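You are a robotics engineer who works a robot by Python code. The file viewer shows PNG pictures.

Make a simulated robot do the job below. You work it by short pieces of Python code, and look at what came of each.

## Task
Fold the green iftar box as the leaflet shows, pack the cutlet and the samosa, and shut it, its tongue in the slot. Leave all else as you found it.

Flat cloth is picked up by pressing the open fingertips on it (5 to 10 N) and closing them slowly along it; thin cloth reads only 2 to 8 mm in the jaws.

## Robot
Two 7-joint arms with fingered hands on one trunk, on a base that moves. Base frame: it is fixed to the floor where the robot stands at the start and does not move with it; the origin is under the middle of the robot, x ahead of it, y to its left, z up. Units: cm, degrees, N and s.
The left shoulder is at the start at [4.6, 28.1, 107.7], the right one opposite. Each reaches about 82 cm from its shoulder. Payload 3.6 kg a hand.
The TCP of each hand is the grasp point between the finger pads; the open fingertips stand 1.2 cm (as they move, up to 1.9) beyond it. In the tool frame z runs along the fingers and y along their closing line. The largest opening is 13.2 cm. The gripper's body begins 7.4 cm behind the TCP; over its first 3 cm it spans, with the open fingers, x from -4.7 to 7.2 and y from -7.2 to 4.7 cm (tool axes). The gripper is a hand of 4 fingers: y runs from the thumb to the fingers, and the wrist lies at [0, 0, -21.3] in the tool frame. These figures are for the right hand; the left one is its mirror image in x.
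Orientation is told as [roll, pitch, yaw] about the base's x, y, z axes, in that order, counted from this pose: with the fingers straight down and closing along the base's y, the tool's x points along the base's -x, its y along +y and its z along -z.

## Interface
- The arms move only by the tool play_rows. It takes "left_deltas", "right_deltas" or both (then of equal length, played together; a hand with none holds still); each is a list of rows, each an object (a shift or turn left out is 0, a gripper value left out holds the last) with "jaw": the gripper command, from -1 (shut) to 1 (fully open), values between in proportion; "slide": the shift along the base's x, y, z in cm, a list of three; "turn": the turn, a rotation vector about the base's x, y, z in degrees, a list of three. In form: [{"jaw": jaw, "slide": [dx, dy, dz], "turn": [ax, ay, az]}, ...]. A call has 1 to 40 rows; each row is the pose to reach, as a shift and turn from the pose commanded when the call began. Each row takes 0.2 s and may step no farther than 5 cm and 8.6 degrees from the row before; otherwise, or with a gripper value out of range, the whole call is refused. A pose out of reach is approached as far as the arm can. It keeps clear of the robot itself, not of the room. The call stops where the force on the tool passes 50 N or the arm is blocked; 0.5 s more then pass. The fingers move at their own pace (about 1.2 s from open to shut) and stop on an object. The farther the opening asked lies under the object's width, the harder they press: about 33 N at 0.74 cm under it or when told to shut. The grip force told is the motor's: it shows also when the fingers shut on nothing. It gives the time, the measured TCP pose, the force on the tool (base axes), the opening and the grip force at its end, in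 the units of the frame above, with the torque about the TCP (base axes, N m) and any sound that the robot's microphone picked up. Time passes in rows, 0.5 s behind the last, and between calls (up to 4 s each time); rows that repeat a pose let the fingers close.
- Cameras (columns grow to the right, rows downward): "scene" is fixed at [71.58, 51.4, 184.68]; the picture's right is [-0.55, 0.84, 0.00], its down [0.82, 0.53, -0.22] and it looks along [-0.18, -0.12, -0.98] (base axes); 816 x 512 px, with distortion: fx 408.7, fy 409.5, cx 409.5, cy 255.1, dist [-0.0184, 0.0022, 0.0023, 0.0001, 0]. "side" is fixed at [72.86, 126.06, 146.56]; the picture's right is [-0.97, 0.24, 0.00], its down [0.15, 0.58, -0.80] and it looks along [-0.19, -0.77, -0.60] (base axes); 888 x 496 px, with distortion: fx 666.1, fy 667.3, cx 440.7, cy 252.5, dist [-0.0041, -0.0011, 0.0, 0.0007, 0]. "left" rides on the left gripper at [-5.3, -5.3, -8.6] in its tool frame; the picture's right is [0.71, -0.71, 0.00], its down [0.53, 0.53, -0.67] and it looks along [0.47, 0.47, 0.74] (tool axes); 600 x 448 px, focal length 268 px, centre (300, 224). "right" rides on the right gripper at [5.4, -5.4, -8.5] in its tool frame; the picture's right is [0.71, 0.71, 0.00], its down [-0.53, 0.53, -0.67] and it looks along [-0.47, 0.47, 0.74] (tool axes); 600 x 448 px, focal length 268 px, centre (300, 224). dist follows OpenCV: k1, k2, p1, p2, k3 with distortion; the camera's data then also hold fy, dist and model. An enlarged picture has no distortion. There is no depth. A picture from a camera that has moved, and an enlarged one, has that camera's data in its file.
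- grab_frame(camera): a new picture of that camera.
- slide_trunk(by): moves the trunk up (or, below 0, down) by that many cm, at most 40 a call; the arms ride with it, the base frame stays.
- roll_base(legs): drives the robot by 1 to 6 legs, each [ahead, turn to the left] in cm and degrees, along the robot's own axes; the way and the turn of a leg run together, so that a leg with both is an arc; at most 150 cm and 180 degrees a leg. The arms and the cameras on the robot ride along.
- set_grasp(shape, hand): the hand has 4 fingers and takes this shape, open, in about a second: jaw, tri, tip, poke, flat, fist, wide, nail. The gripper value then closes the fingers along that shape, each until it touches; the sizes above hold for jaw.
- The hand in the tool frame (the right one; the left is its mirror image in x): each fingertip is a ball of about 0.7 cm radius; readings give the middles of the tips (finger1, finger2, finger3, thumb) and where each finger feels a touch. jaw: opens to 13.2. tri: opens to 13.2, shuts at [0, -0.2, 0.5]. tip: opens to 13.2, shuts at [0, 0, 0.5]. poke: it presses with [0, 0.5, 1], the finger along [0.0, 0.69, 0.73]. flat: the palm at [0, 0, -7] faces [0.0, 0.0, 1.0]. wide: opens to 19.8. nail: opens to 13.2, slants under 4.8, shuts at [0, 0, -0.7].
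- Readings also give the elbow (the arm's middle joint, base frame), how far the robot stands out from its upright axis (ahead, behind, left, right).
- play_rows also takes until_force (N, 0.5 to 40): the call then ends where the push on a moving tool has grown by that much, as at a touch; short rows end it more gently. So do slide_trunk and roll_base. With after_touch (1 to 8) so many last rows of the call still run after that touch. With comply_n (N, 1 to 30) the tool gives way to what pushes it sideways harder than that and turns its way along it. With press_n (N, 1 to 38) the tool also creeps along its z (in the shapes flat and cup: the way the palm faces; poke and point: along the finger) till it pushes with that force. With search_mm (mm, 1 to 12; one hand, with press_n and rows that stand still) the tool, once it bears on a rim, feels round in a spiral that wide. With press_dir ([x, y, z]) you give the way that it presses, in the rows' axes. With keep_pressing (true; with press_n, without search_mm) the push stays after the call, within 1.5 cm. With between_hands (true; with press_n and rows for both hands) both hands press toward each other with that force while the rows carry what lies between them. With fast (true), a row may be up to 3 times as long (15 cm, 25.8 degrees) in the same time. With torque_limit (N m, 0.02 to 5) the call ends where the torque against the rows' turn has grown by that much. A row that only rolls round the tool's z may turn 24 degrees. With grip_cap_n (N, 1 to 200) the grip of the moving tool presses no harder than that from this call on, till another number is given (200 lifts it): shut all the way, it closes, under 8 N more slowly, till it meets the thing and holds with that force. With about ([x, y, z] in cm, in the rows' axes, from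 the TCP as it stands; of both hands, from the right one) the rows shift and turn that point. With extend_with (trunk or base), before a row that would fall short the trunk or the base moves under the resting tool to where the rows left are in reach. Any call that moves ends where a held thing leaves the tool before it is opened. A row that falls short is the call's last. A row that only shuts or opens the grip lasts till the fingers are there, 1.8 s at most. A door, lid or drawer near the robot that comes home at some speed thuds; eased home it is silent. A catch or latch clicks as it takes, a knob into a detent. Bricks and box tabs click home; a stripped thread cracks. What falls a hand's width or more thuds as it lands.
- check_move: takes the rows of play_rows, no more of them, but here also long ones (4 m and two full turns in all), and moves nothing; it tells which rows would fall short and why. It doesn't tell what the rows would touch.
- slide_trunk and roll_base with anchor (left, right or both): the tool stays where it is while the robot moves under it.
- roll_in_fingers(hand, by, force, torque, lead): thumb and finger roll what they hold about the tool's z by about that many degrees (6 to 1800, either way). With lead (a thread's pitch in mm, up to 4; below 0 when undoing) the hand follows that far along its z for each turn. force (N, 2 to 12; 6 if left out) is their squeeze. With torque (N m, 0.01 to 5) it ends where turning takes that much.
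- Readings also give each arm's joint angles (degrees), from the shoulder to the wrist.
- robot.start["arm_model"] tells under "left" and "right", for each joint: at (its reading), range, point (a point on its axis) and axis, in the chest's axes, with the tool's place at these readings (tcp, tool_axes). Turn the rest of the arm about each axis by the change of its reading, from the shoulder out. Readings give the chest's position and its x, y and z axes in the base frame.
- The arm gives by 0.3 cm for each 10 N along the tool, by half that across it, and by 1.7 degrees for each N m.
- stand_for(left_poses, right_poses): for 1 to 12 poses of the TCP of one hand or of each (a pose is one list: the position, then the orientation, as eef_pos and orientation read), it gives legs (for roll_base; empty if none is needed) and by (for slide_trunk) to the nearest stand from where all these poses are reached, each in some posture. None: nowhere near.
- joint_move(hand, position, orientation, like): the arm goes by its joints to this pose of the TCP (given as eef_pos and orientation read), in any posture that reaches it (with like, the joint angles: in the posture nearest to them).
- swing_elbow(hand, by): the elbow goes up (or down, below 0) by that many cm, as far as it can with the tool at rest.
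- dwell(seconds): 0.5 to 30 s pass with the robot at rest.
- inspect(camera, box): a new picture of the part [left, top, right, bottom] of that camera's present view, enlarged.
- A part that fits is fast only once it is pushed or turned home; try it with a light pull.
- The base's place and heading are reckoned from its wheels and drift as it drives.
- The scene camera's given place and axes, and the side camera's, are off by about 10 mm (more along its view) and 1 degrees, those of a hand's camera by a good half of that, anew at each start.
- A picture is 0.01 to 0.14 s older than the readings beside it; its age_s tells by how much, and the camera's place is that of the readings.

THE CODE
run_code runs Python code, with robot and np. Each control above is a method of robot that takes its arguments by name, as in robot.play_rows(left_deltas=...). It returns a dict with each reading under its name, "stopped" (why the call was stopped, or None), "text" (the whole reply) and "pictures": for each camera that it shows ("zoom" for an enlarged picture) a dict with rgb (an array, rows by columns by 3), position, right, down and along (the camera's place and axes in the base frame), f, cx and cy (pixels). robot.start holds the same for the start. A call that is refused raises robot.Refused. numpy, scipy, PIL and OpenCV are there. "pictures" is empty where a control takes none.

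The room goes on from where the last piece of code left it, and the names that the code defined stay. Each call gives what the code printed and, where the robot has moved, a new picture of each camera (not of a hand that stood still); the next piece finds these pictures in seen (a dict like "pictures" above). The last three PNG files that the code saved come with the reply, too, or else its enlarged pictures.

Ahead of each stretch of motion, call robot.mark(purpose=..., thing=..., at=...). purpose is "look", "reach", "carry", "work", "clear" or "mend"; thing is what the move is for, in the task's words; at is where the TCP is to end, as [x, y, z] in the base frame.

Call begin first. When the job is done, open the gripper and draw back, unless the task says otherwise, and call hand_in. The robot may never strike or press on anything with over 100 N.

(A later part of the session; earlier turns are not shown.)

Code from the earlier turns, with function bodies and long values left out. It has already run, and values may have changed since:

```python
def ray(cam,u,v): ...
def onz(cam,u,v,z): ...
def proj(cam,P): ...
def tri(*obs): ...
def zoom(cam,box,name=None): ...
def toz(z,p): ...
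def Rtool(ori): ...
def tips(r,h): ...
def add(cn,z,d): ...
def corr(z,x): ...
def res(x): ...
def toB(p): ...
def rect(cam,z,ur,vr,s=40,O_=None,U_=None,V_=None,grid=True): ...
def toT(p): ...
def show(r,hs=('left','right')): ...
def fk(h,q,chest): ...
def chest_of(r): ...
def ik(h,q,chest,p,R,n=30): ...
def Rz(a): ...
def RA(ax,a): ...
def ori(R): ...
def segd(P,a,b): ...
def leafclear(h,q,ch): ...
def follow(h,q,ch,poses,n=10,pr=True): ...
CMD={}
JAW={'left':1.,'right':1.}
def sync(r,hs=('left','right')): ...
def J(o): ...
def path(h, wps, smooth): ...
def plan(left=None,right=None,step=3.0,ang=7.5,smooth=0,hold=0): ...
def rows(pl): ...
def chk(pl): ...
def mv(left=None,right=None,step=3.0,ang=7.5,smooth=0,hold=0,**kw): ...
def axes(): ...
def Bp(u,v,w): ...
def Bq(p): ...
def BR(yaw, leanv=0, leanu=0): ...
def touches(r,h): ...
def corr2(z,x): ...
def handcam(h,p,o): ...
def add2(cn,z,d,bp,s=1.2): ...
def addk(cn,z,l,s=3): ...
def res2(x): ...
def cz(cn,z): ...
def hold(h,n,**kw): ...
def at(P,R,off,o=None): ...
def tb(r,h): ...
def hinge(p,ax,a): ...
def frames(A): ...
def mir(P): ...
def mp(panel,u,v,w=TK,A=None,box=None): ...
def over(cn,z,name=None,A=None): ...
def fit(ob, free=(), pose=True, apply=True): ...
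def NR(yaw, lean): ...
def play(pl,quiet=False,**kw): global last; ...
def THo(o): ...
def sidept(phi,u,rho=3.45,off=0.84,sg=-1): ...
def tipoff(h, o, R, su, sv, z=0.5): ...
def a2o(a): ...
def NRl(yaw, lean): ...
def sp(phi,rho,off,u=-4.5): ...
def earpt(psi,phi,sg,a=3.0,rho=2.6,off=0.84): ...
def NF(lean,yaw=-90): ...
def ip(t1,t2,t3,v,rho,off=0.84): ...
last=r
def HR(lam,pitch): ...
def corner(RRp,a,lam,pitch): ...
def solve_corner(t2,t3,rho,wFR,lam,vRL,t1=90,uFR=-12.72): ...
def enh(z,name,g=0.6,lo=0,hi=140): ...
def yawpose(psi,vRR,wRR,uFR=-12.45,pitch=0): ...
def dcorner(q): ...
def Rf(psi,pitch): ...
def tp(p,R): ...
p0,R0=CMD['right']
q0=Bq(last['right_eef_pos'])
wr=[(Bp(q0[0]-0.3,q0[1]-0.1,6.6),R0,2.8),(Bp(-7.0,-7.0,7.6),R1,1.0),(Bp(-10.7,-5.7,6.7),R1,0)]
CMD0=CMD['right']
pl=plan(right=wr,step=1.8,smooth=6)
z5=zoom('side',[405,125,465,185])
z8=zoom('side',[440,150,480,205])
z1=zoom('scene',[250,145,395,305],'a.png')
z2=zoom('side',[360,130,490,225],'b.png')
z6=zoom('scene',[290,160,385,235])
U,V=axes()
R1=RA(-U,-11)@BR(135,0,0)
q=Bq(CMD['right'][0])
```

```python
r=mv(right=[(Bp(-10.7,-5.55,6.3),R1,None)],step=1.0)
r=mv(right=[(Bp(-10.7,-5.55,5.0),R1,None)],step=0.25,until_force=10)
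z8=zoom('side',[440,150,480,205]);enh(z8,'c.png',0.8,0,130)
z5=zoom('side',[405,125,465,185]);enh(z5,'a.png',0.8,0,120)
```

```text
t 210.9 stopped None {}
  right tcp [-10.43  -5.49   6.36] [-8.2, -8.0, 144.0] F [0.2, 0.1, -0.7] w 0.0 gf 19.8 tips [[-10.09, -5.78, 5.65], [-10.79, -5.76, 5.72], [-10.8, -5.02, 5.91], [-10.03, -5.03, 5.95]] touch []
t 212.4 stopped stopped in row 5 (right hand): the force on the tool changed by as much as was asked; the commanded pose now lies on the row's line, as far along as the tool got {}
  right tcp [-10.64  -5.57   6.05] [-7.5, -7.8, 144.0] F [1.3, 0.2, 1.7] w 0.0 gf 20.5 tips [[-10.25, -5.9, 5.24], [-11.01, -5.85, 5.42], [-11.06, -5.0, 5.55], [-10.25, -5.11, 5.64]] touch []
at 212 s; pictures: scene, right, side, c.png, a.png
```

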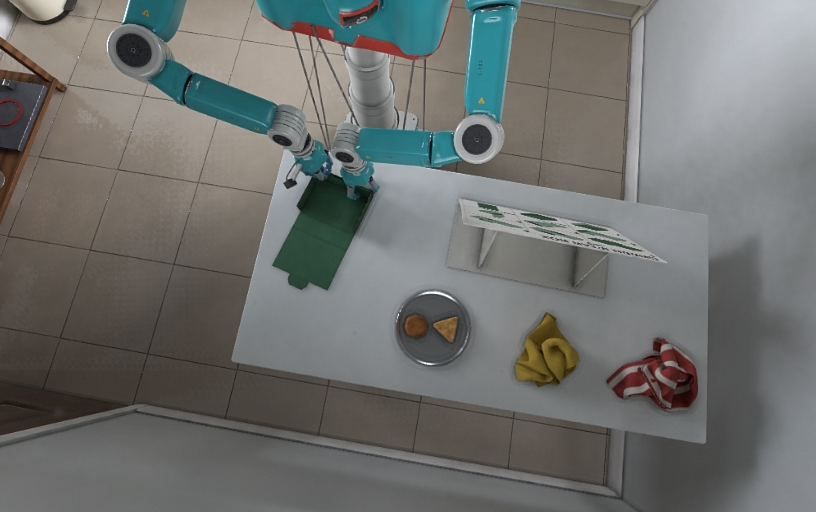

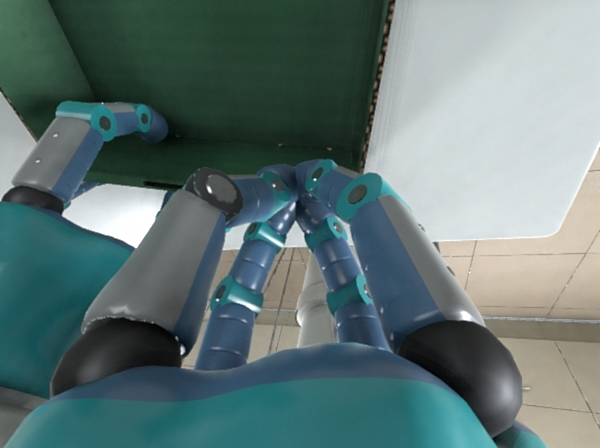

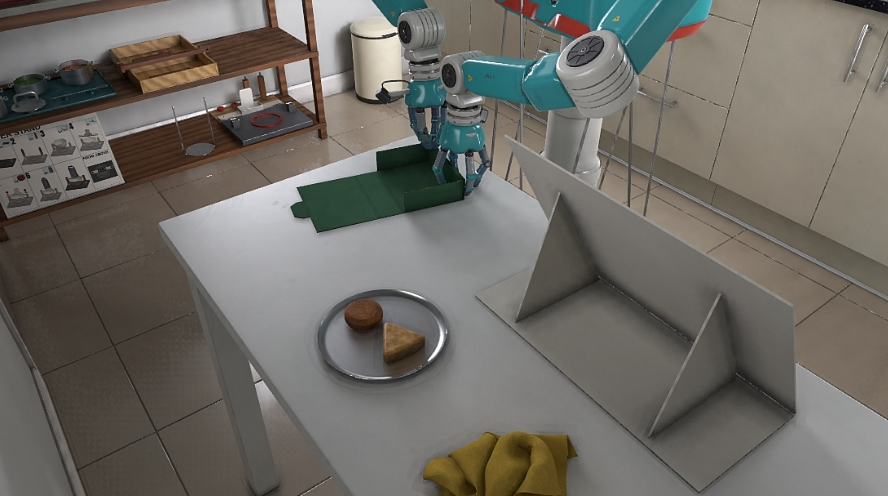

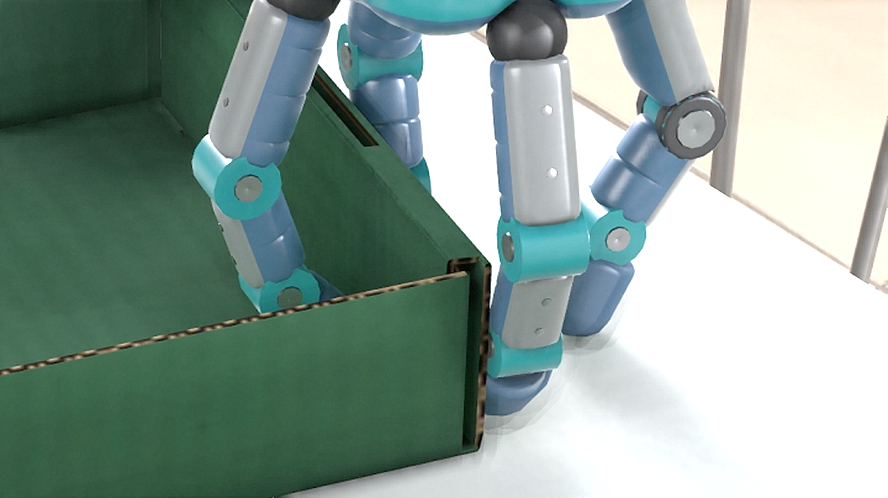

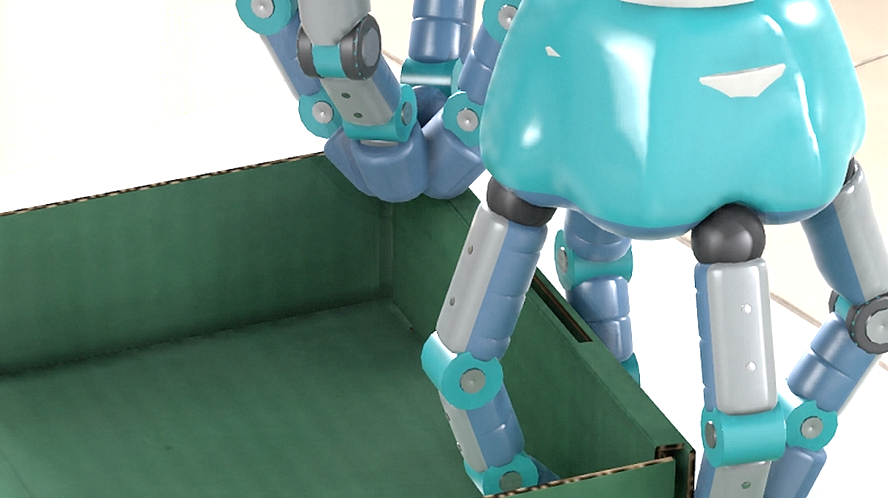

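```python
p0,R0=CMD['left'];q=Bq(p0);print(q)
RG=RA(-V,8)@BR(-135,0,0)
robot.mark(purpose='reach',thing='front wall of the iftar box',at=[float(x) for x in Bp(-11.5,4.0,3.75).round(1)])
wl=[(Bp(q[0]-0.15,q[1],2.3),Rf(-1,5),4.7),(Bp(q[0]-0.15,q[1],6.5),Rf(-3,5),4.7),(Bp(-12.0,4.2,7.1),RA(-V,7)@BR(-118,0,0),4.0),(Bp(-11.65,4.0,6.4),RG,3.7),(Bp(-11.55,4.0,3.75),RG,3.7)]
pl=plan(left=wl,step=1.8,smooth=4);chk(pl)
r=play(pl)
z5=zoom('side',[405,125,485,205]);enh(z5,'a.png',0.8,0,130)
```

```text
[-12.89690518   4.25865098   1.52      ]
rows 10 every row is in reach
left fingertips at the last pose, as now bent (base frame): [[42.2, 17.1, 80.9], [45.7, 17.6, 81.5], [45.3, 21.2, 81.5], [41.7, 20.7, 80.9]]
left model q [ 62.  29. -90. 102.  54. -72.  39.] elb [ 30.  44. 112.] leaf [17.  16.5 26.6] err 0.0
t 215.5 stopped None {}
  left tcp [-11.48   4.     3.81] [5.7, 5.6, -126.5] F [-0.3, -0.4, -0.4] w 3.6 gf 0.1 tips [[-13.23, 2.17, 3.1], [-9.73, 2.16, 3.52], [-9.62, 5.68, 3.55], [-13.14, 5.73, 3.1]] touch []
at 216 s; pictures: scene, left, side, a.png
```

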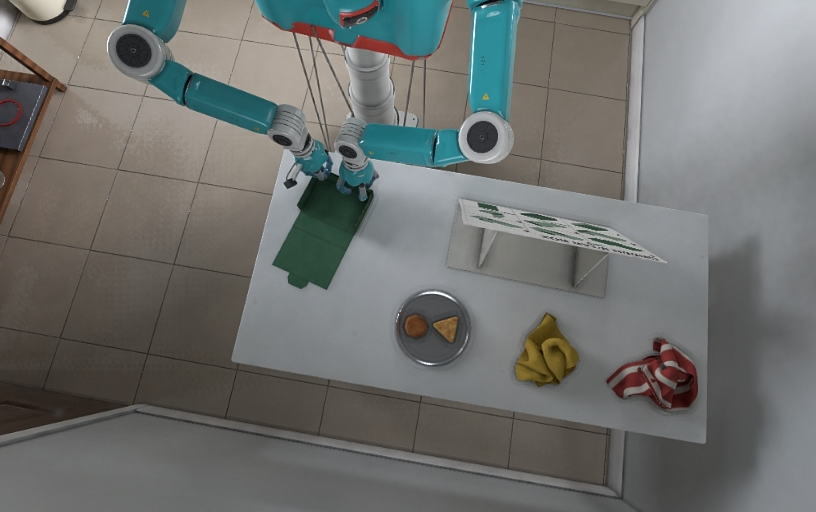

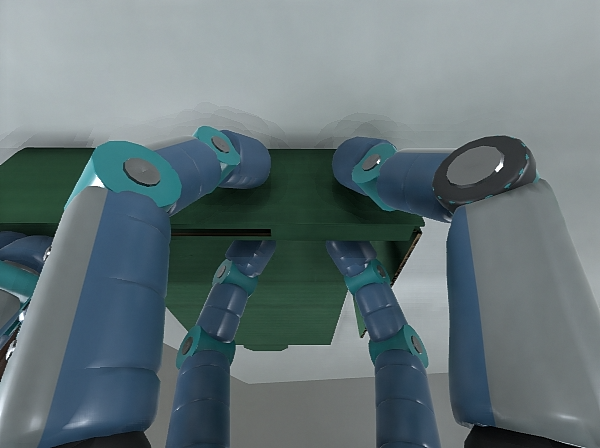

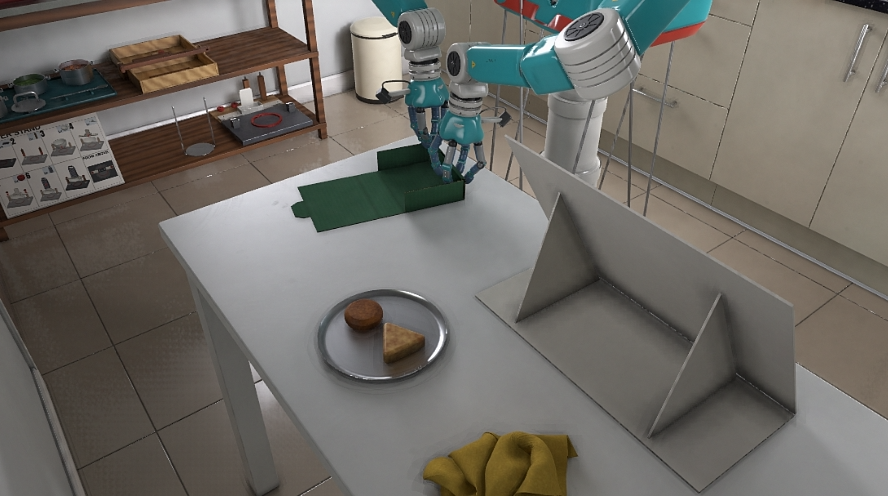

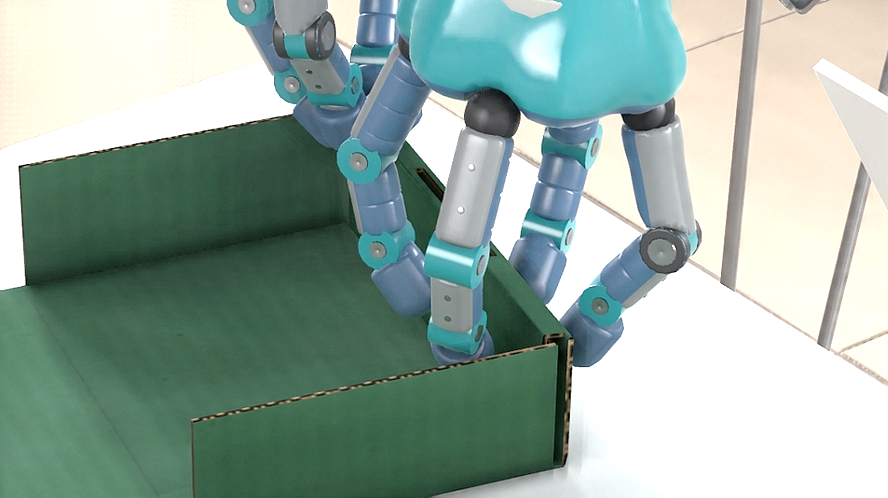

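```python
p0,R0=CMD['left']
r=play({'left':[(p0,R0,-1)]},grip_cap_n=15)
pL,RL_=CMD['left']
def Rh(lean,roll): return RA(-V,roll)@RA(-U,-lean)@BR(90,0,0)
def hook(u,v,w,lean,roll,o=7.0):
    R=Rh(lean,roll);return (Bp(u,v,w)-R@np.array([o/2+0.67,0,0.5]),R,o)
def tips4(w):
    p,R,o=w;Rr=o/2+0.67
    return Bq(p+np.array([[Rr,0,.5],[0,Rr,.5],[-Rr,0,.5],[0,-Rr,.5]])@R.T).round(1).tolist()
def tilt(a):
    c=Bp(-11.85,0,0);Q=RA(-V,a);return (c+Q@(pL-c),Q@RL_,None)
wr=[(Bp(-9.8,-6.8,9.0),RA(-U,-16)@BR(130,0,0),1.5),(Bp(-1,-10.5,10.0),RA(-U,-36)@BR(108,0,0),5.0),hook(9.0,-11.0,3.2,53,9),hook(9.8,-10.2,1.8,55,11)]
for w in wr[1:]: print(tips4(w))
pl=plan(left=[tilt(0),tilt(3),tilt(9),tilt(11)],right=wr,step=3,smooth=8);chk(pl)
fold=[hook(9.8,-6.6,1.8,55,11),hook(10.2,-6.6,4.5,58,25),hook(8.0,-6.6,8.6,62,45),hook(4.0,-6.6,11.4,66,68),hook(-0.9,-6.6,12.0,68,88)]
for w in fold: print(tips4(w))
chk({'right':plan(right=wr+fold,step=4.5,ang=8.4)['right']})
```

```text
t 216.8 stopped None {'left_mean force': [0.0, 0.09, 0.34], 'right_mean force': [0.18, 0.15, 0.27]}
  left tcp [-11.5    3.98   3.77] [5.7, 5.6, -126.5] F [-0.4, -0.5, -0.4] w 1.2 gf 15.2 tips [[-12.35, 3.18, 3.14], [-10.56, 2.99, 3.41], [-10.35, 5.04, 3.41], [-12.31, 4.78, 3.2]] touch [[-11.76, 3.17, 3.03], [-10.91, 3.04, 3.31], [-10.91, 4.89, 3.43], [-11.81, 4.71, 3.15]]
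[[-0.0, -12.6, 7.8], [-4.0, -11.0, 9.0], [-2.0, -7.8, 11.4], [2.0, -9.4, 10.2]]
[[9.0, -11.0, 3.2], [4.4, -8.5, 5.8], [8.0, -6.0, 9.8], [12.6, -8.5, 7.1]]
[[9.8, -10.2, 1.8], [5.1, -7.8, 4.4], [8.5, -5.4, 8.5], [13.2, -7.8, 5.9]]
rows 10 right hand would fall short: row 10 (row 10: joint 7 at its end (1 is at the shoulder); short by 0.5 cm and 1.0 degrees; another posture of the arm reaches the last pose; with extend_with the robot looks for a place from which the rows are in reach)
left fingertips at the last pose, as now bent (base frame): [[42.4, 18.1, 80.9], [44.1, 18.3, 81.5], [43.9, 20.2, 81.6], [42.3, 19.7, 81.0]]
right fingertips at the last pose, as now bent (base frame): [[66.0, 10.3, 82.6], [65.4, 10.5, 82.9], [65.7, 10.8, 83.4], [66.4, 10.6, 83.2]]
left model q [ 61.  30. -94. 110.  37. -74.  50.] elb [ 30.  45. 111.] leaf [17.  16.6 26.8] err 0.0
right model q [  38.   21.  -36.   58.   91.  -49. -172.] elb [ 45. -26. 102.] leaf [72.9 45.2 37.9] err 0.75
[[9.8, -6.6, 1.8], [5.1, -4.2, 4.4], [8.5, -1.8, 8.5], [13.2, -4.2, 5.9]]
[[10.2, -6.6, 4.5], [4.9, -4.4, 5.9], [7.2, -2.2, 10.9], [12.5, -4.4, 9.5]]
[[8.0, -6.6, 8.6], [2.4, -4.6, 8.3], [2.8, -2.7, 13.8], [8.3, -4.6, 14.2]]
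[[4.0, -6.6, 11.4], [-1.1, -4.9, 9.0], [-3.1, -3.2, 14.3], [2.0, -4.9, 16.7]]
[[-0.9, -6.6, 12.0], [-4.9, -5.0, 8.0], [-8.6, -3.5, 12.3], [-4.6, -5.0, 16.3]]
rows 18 right hand would fall short: row 9, 10, 11, 12, 13, 14, 15, 16, 17, 18 (row 9: joint 7 at its end (1 is at the shoulder); short by 1.0 cm and 3.0 degrees; another posture of the arm reaches the last pose; with extend_with the robot looks for a place from which the rows are in reach)
right fingertips at the last pose, as now bent (base frame): [[52.2, 11.2, 90.0], [51.7, 11.3, 89.6], [51.2, 11.4, 90.1], [51.7, 11.2, 90.6]]
right model q [  20.   35.  -60.   96.   29.   13. -172.] elb [ 38. -36.  99.] leaf [71.6 46.1 37.9] err 0.02
at 217 s; pictures: scene, left, side
```

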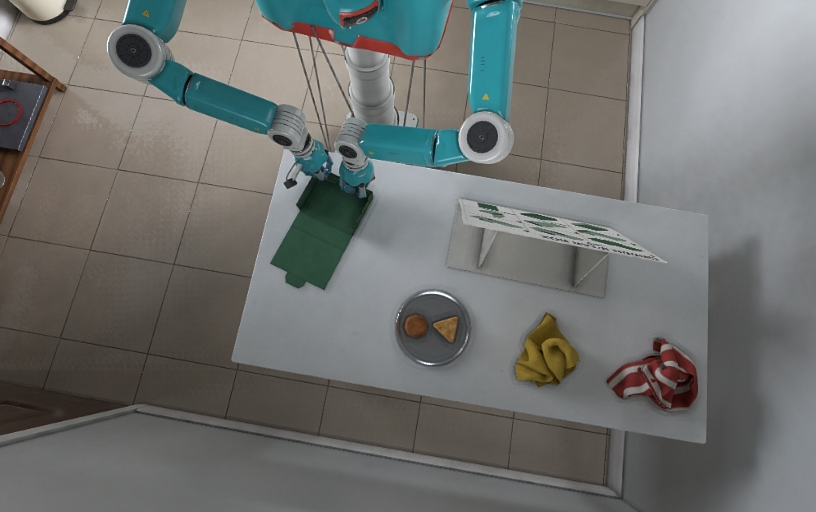

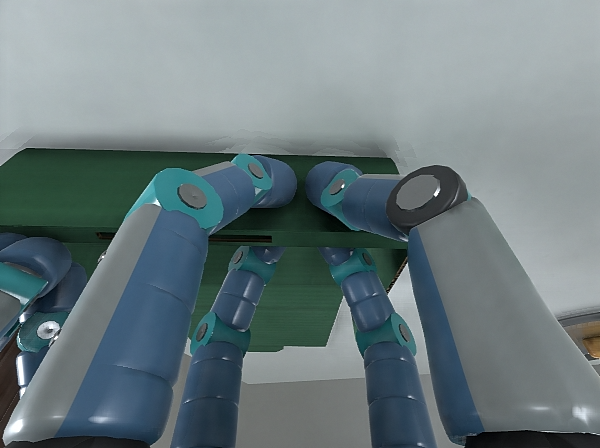

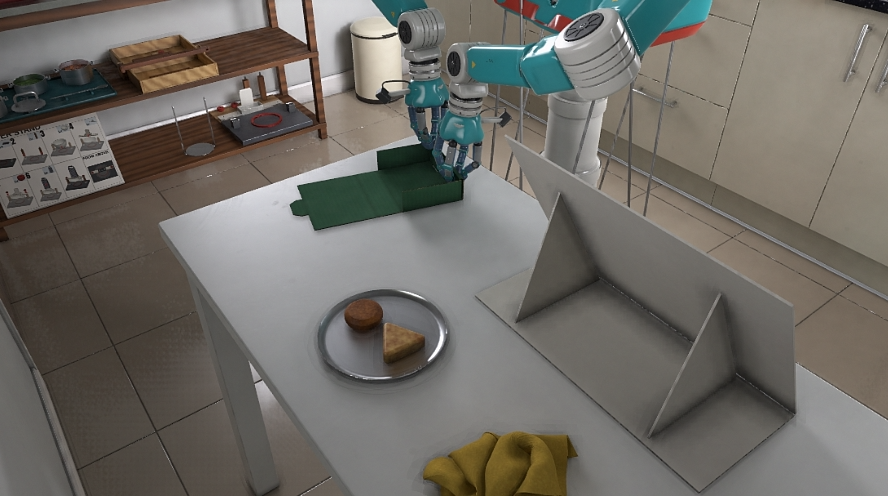

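```python
z1=zoom('scene',[250,145,395,305],'a.png')
z2=zoom('side',[360,130,490,225],'b.png')
def Rh(lean,roll): return RA(-V,roll)@RA(-U,-lean)@BR(180,0,0)
def hook(u,v,w,lean,roll,o=7.0):
    R=Rh(lean,roll);return (Bp(u,v,w)-R@np.array([0,o/2+0.67,0.5]),R,o)
wr=[(Bp(-9.8,-6.8,9.0),RA(-U,-16)@BR(141,0,0),1.5),(Bp(-1,-10.5,10.0),RA(-U,-36)@BR(162,0,0),5.0),hook(9.0,-11.0,3.2,53,9),hook(9.8,-10.2,1.8,55,11)]
fold=[hook(9.8,-6.6,1.8,55,11),hook(10.2,-6.6,4.5,58,25),hook(8.0,-6.6,8.6,62,45),hook(4.0,-6.6,11.4,66,68),hook(-0.9,-6.6,12.0,68,88)]
chk({'right':plan(right=wr+fold,step=4.5,ang=8.4)['right']})
```

```text
rows 19 right hand would fall short: row 5, 19 (row 5: joint 7 at its end (1 is at the shoulder); short by 2.4 cm and 7.0 degrees; another posture of the arm reaches the last pose; with extend_with the robot looks for a place from which the rows are in reach)
right fingertips at the last pose, as now bent (base frame): [[51.7, 11.3, 90.6], [52.2, 11.2, 90.0], [51.7, 11.3, 89.6], [51.2, 11.3, 90.1]]
right model q [  -2.    4.  -18.   95.  -90.   41. -172.] elb [ 23. -27.  93.] leaf [67.8 45.9 37.9] err 1.19
at 217 s; pictures: scene, side, a.png, b.png
```

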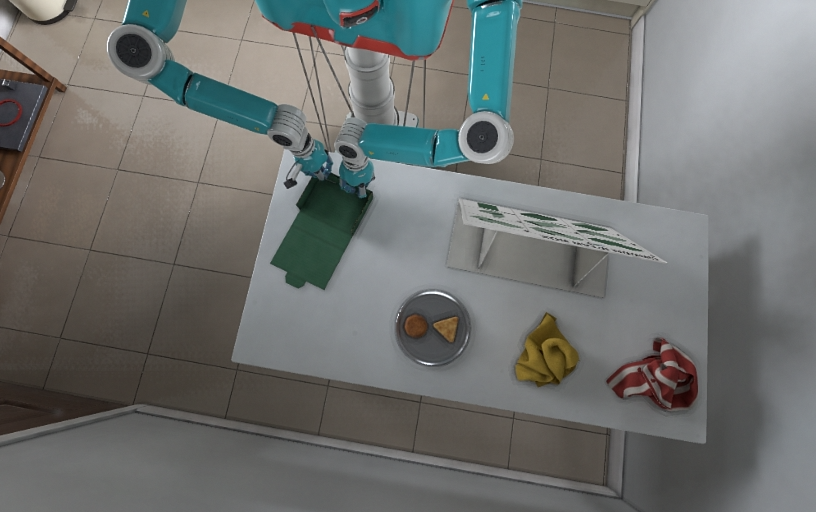

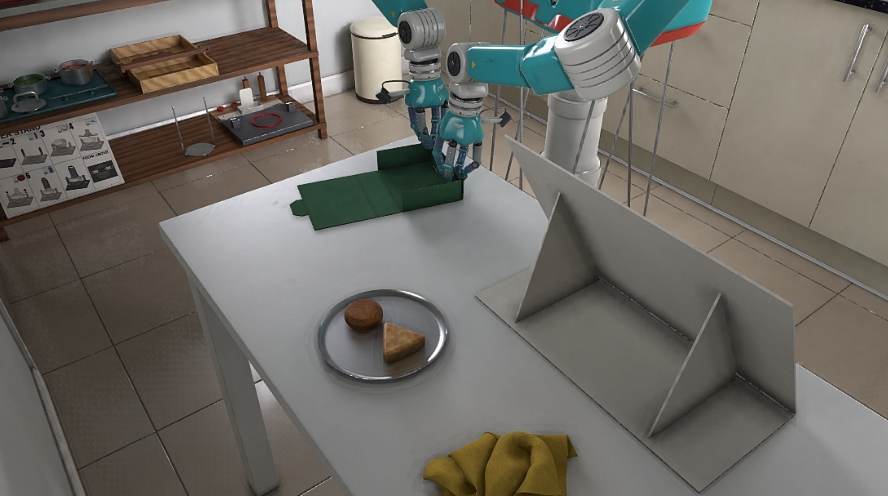

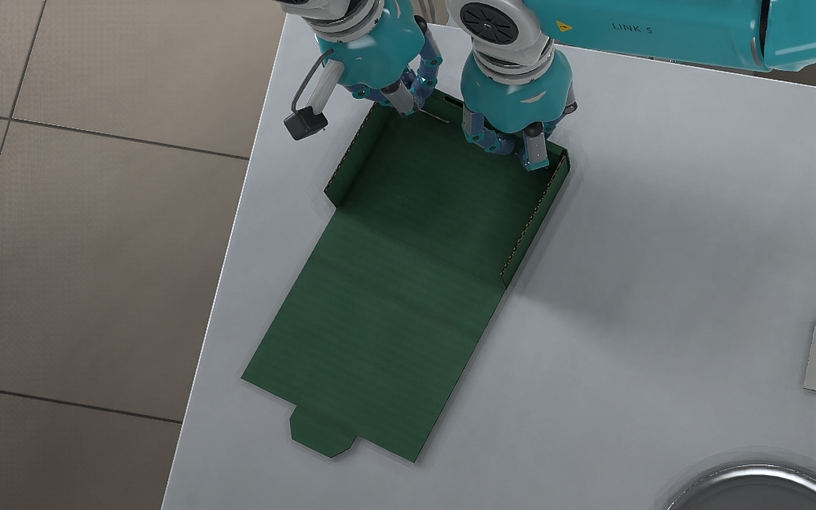

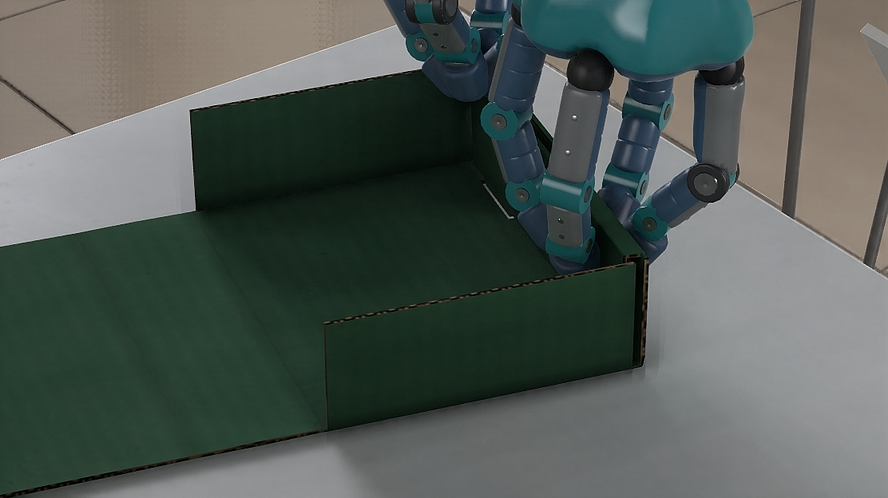

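```python
fit([('scene',z1,{'lR':(241,378),'lL':(415,463),'gR':(296,405),'gL':(357,435),'sRb':(324,191),'sLb':(501,274)}),('side',z2,{'sLb':(325,324),'sLf':(633,264),'sRb':(191,110)})],free=('sL','sR'))
U,V=axes()
z5=zoom('side',[420,150,465,185]);enh(z5,'a.png',0.8,0,100)
def Rh(lean,roll): return RA(-V,roll)@RA(-U,-lean)@BR(0,0,0)
def hook(u,v,w,lean,roll,o=7.0):
    R=Rh(lean,roll);return (Bp(u,v,w)-R@np.array([0,-o/2-0.67,0.5]),R,o)
wr=[(Bp(-9.8,-6.8,9.0),RA(-U,-14)@BR(120,0,0),1.0),(Bp(-4,-10.0,11.0),RA(-U,-26)@BR(70,0,0),3.5),(Bp(3,-10.5,9.5),RA(-U,-42)@BR(25,0,0),6.0),hook(9.0,-11.0,3.2,53,9),hook(9.8,-10.2,1.8,55,11)]
fold=[hook(9.8,-6.6,1.8,55,11),hook(10.2,-6.6,4.5,58,25),hook(8.0,-6.6,8.6,62,45),hook(4.0,-6.6,11.4,66,68),hook(-0.9,-6.6,12.0,68,88)]
chk({'right':plan(right=wr,step=4.5,ang=8.4)['right']})
chk({'right':plan(right=wr+fold,step=4.5,ang=8.4)['right']})
```

```text
pose [55.71 16.5 ] 6.61 {'sL': 87.1, 'sR': 88.1} res [ 0.01 -0.02 -0.06 -0.06  0.06  0.05  0.03 -0.06 -0.    0.01 -0.08  0.06
 -0.01  0.06  0.05 -0.01 -0.03  0.01]
rows 17 every row is in reach
right fingertips at the last pose, as now bent (base frame): [[65.2, 9.8, 82.9], [65.6, 10.1, 83.4], [66.2, 9.9, 83.1], [65.8, 9.5, 82.7]]
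right model q [ 42.  28. -52.  62. 105. -39. -83.] elb [ 47. -28. 105.] leaf [72.1 43.8 37.4] err 0.0
rows 27 every row is in reach
right fingertips at the last pose, as now bent (base frame): [[51.5, 11.0, 89.6], [51.1, 11.2, 90.1], [51.6, 11.0, 90.6], [52.0, 10.8, 90.0]]
right model q [  25.   37.  -68.   97.   60.   17. -110.] elb [ 40. -36. 101.] leaf [72.1 43.8 37.4] err 0.0
at 217 s; pictures: scene, side, a.png
```

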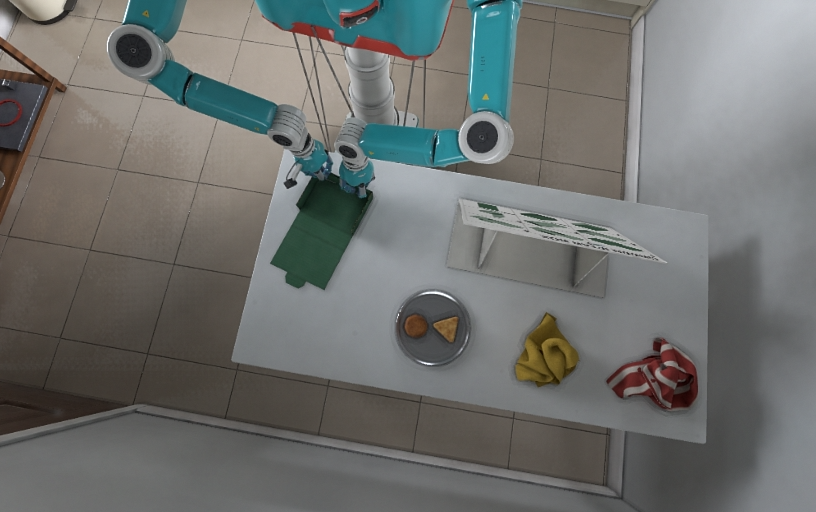

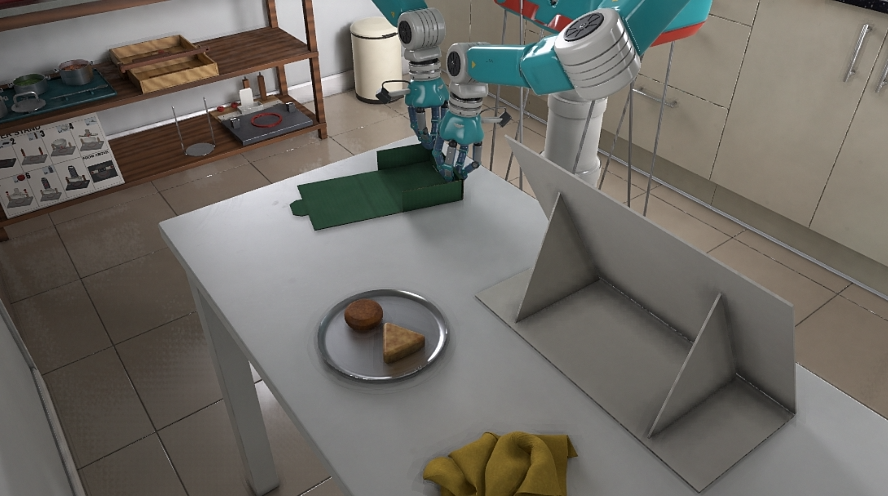

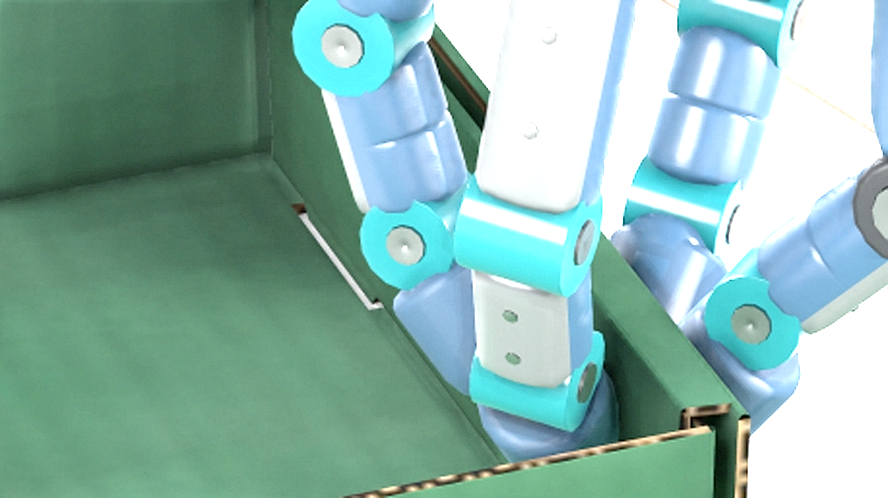

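```python
pL,RL_=CMD['left']
robot.mark(purpose='reach',thing='lid of the iftar box',at=[float(x) for x in wr[-1][0].round(1)])
pl=plan(left=[tilt(0),tilt(3),tilt(8),tilt(11),tilt(11)],right=wr,step=3,ang=8.3,smooth=10)
r=play(pl,grip_cap_n=10)
z2=zoom('side',[270,120,500,250],'b.png')
z1=zoom('scene',[250,145,395,305],'a.png')
```

```text
t 220.9 stopped None {}
  left tcp [-12.36   3.99   3.76] [13.7, 13.2, -125.1] F [-0.4, -0.6, -0.5] w 1.2 gf 10.3 tips [[-12.98, 3.21, 3.04], [-11.34, 3.04, 3.58], [-11.33, 5.04, 3.67], [-12.84, 4.68, 3.08]] touch [[-12.47, 3.2, 2.87], [-11.72, 3.1, 3.51], [-11.76, 5.03, 3.56], [-12.45, 4.67, 3.16]]
  right tcp [ 9.08 -8.2   5.33] [55.2, -10.7, 6.4] F [0.3, -0.8, 0.1] w 6.99 gf 0.1 tips [[5.13, -7.79, 4.2], [8.43, -5.33, 8.4], [13.2, -7.79, 5.78], [9.77, -10.1, 1.66]] touch [[5.22, -7.29, 3.53], None, None, None]
at 221 s; pictures: scene, right, left, side, b.png, a.png
```

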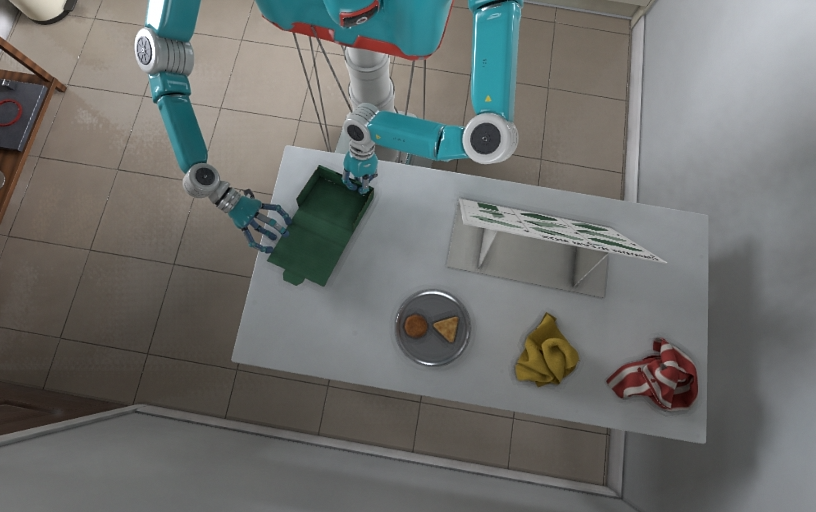

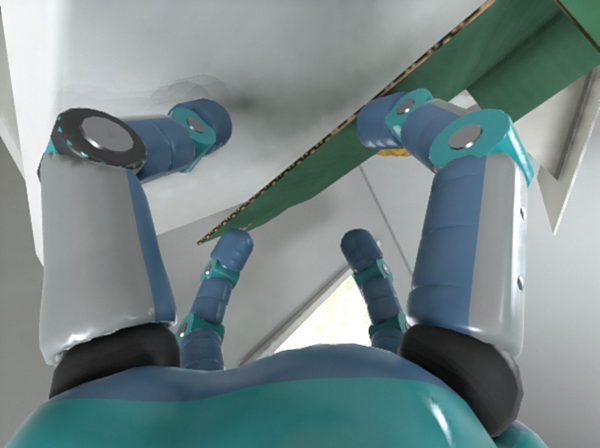

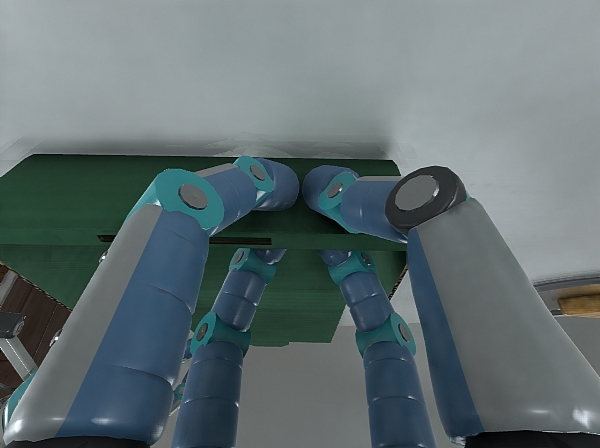

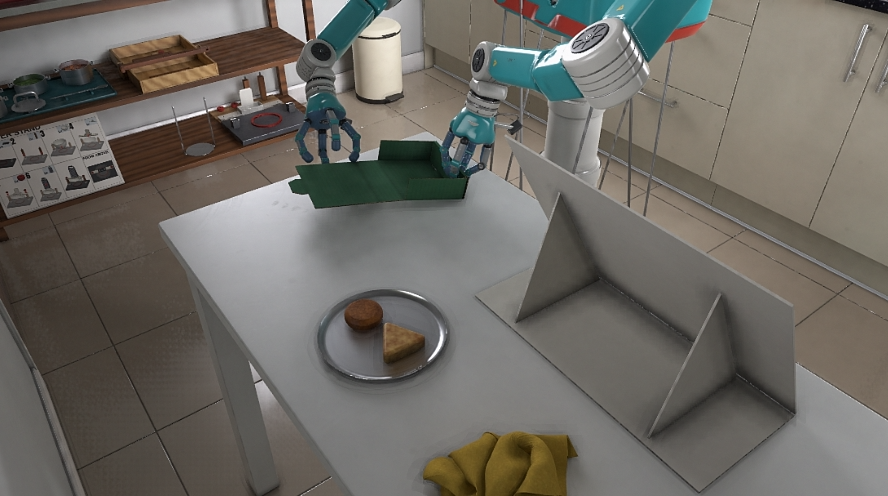

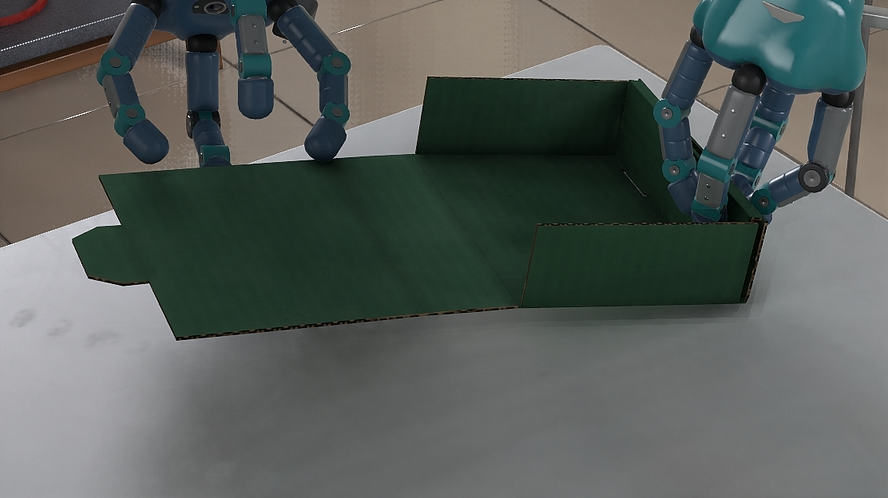

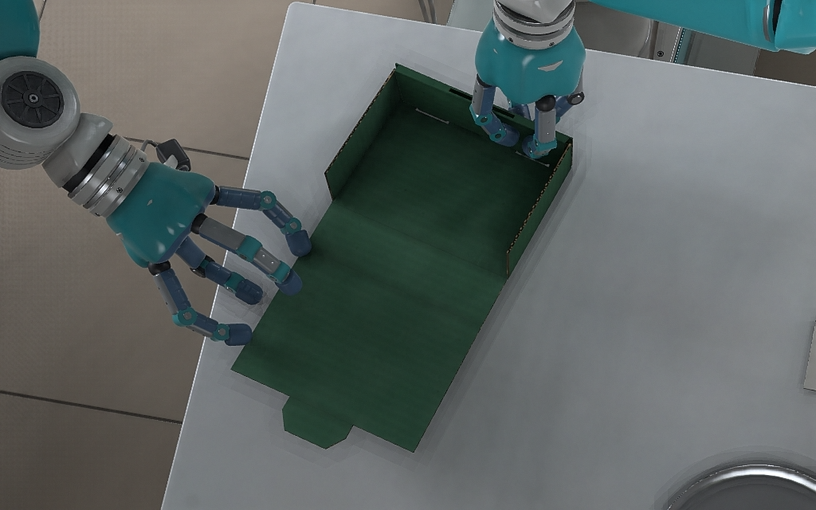

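```python
robot.mark(purpose='work',thing='back wall and lid of the iftar box',at=[float(x) for x in hook(-1.0,-6.5,12.0,68,86)[0].round(1)])
fold=[hook(9.8,-8.6,2.3,55,11),hook(9.8,-6.5,2.5,55,11),hook(10.2,-6.5,4.8,58,25),hook(8.0,-6.5,8.6,62,45),hook(4.0,-6.5,11.4,66,67),hook(-1.0,-6.5,12.0,68,86)]
dn=(pL-np.array([0,0,0.05]),RL_,None)
pl=plan(left=[tilt(11),tilt(11),tilt(3),dn,dn,dn],right=fold,step=1.8,ang=6.5,smooth=6)
r=play(pl)
z2=zoom('side',[300,70,520,230],'b.png')
z1=zoom('scene',[250,145,395,305],'a.png')
```

```text
t 224.3 stopped None {}
  left tcp [-11.52   4.     3.82] [6.1, 5.5, -126.6] F [-0.1, -0.2, 0.7] w 1.25 gf 10.4 tips [[-12.26, 3.22, 3.24], [-10.58, 3.09, 3.55], [-10.58, 4.96, 3.48], [-12.17, 4.75, 3.19]] touch [[-11.9, 3.16, 3.46], [-10.98, 3.14, 3.27], [-10.88, 4.94, 3.28], [-11.82, 4.72, 3.22]]
  right tcp [-5.02 -5.33 12.46] [66.1, -85.8, 8.3] F [0.7, 1.2, -0.2] w 6.98 gf 0.0 tips [[-5.04, -4.87, 8.36], [-8.7, -3.22, 12.65], [-4.5, -4.84, 16.56], [-0.97, -6.37, 12.18]] touch [None, None, None, [-1.82, -7.8, 12.0]]
at 224 s; pictures: scene, right, left, side, b.png, a.png
```

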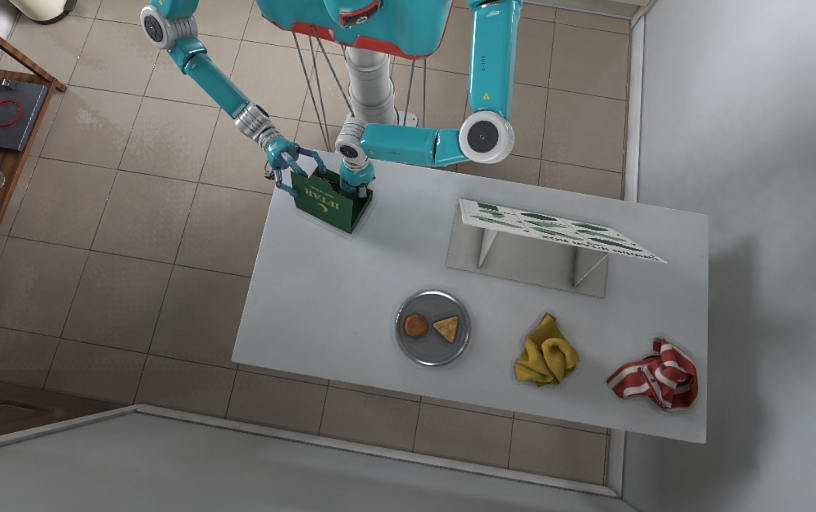

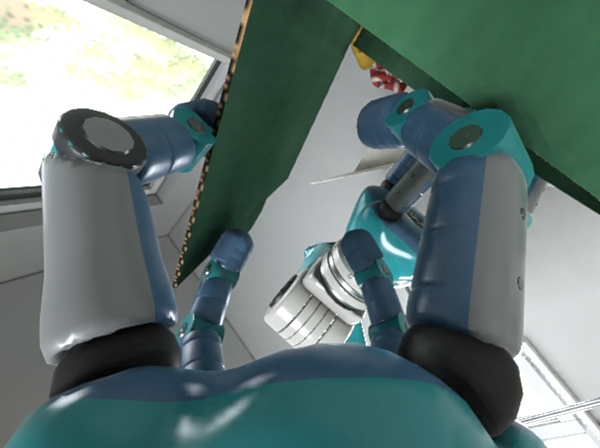

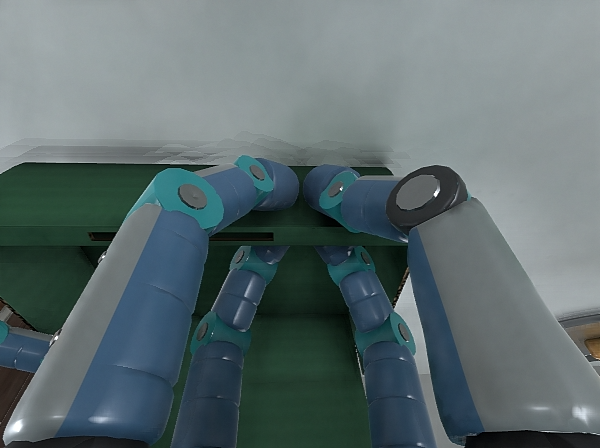

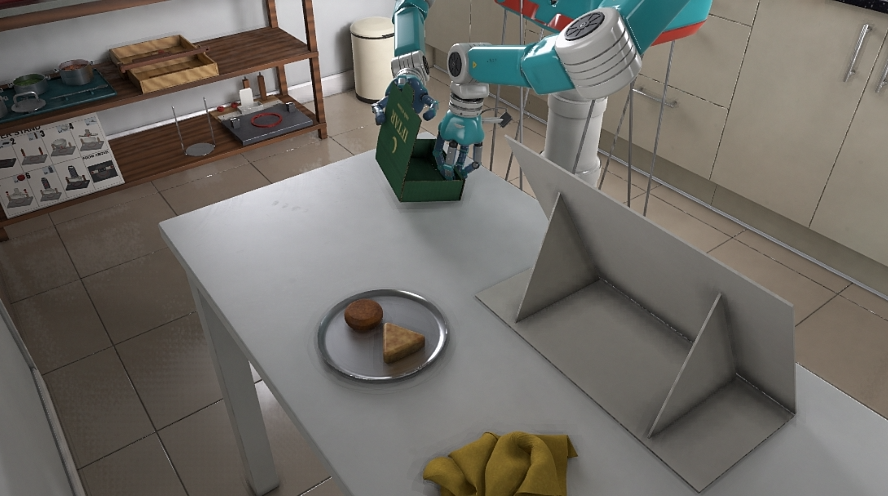

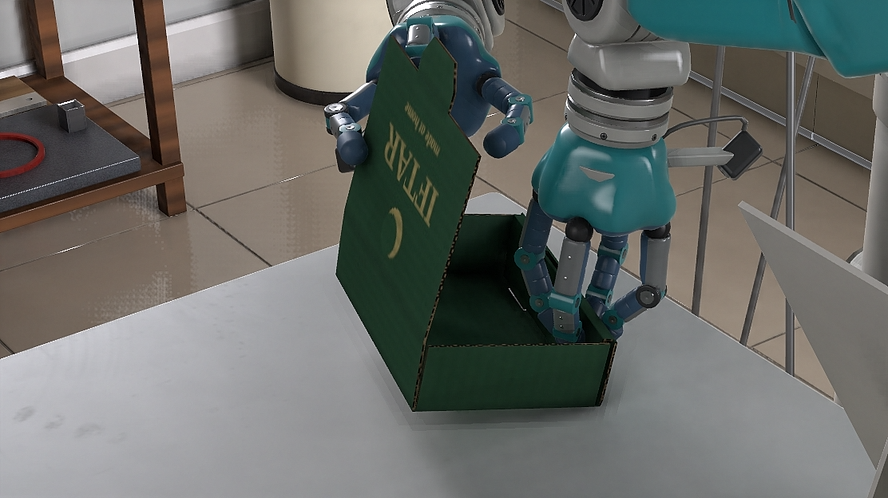

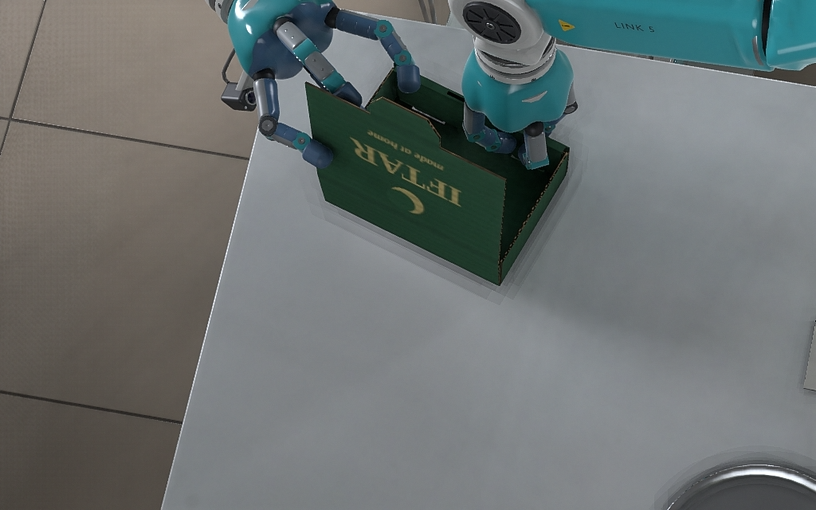

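```python
robot.mark(purpose='clear',thing='lid of the iftar box',at=[float(x) for x in hook(6.0,-14.5,11.5,58,45)[0].round(1)])
back=[hook(3.0,-6.6,11.8,66,72),hook(6.8,-6.8,10.2,62,56),hook(7.6,-10.2,9.6,60,50),hook(6.0,-14.5,11.5,58,45)]
def tl(a,dz=0.05):
    p,R,_=tilt(a);return (p-np.array([0,0,dz]),R,None)
pl=plan(left=[tl(-2),tl(-5),tl(-5),tl(-5)],right=back,step=2.2,ang=7,smooth=8)
r=play(pl)
z2=zoom('side',[290,80,510,240],'b.png')
z1=zoom('scene',[250,145,395,305],'a.png')
```

```text
t 226.6 stopped None {}
  left tcp [-11.35   3.95   3.71] [2.0, 2.3, -126.7] F [0.4, 0.7, 1.1] w 1.31 gf 10.0 tips [[-12.14, 3.17, 3.19], [-10.33, 3.12, 3.31], [-10.45, 4.91, 3.29], [-12.04, 4.66, 3.35]] touch [[-11.57, 3.17, 3.06], [-10.79, 3.07, 3.36], [-10.91, 4.82, 3.38], [-11.64, 4.6, 3.32]]
  right tcp [  3.17 -12.89  14.11] [57.9, -45.4, 6.6] F [-0.5, 1.6, 0.0] w 7.02 gf 0.0 tips [[0.55, -12.47, 10.95], [0.79, -10.18, 16.35], [6.28, -12.45, 16.84], [5.89, -14.61, 11.44]] touch []
at 227 s; pictures: scene, right, left, side, b.png, a.png
```

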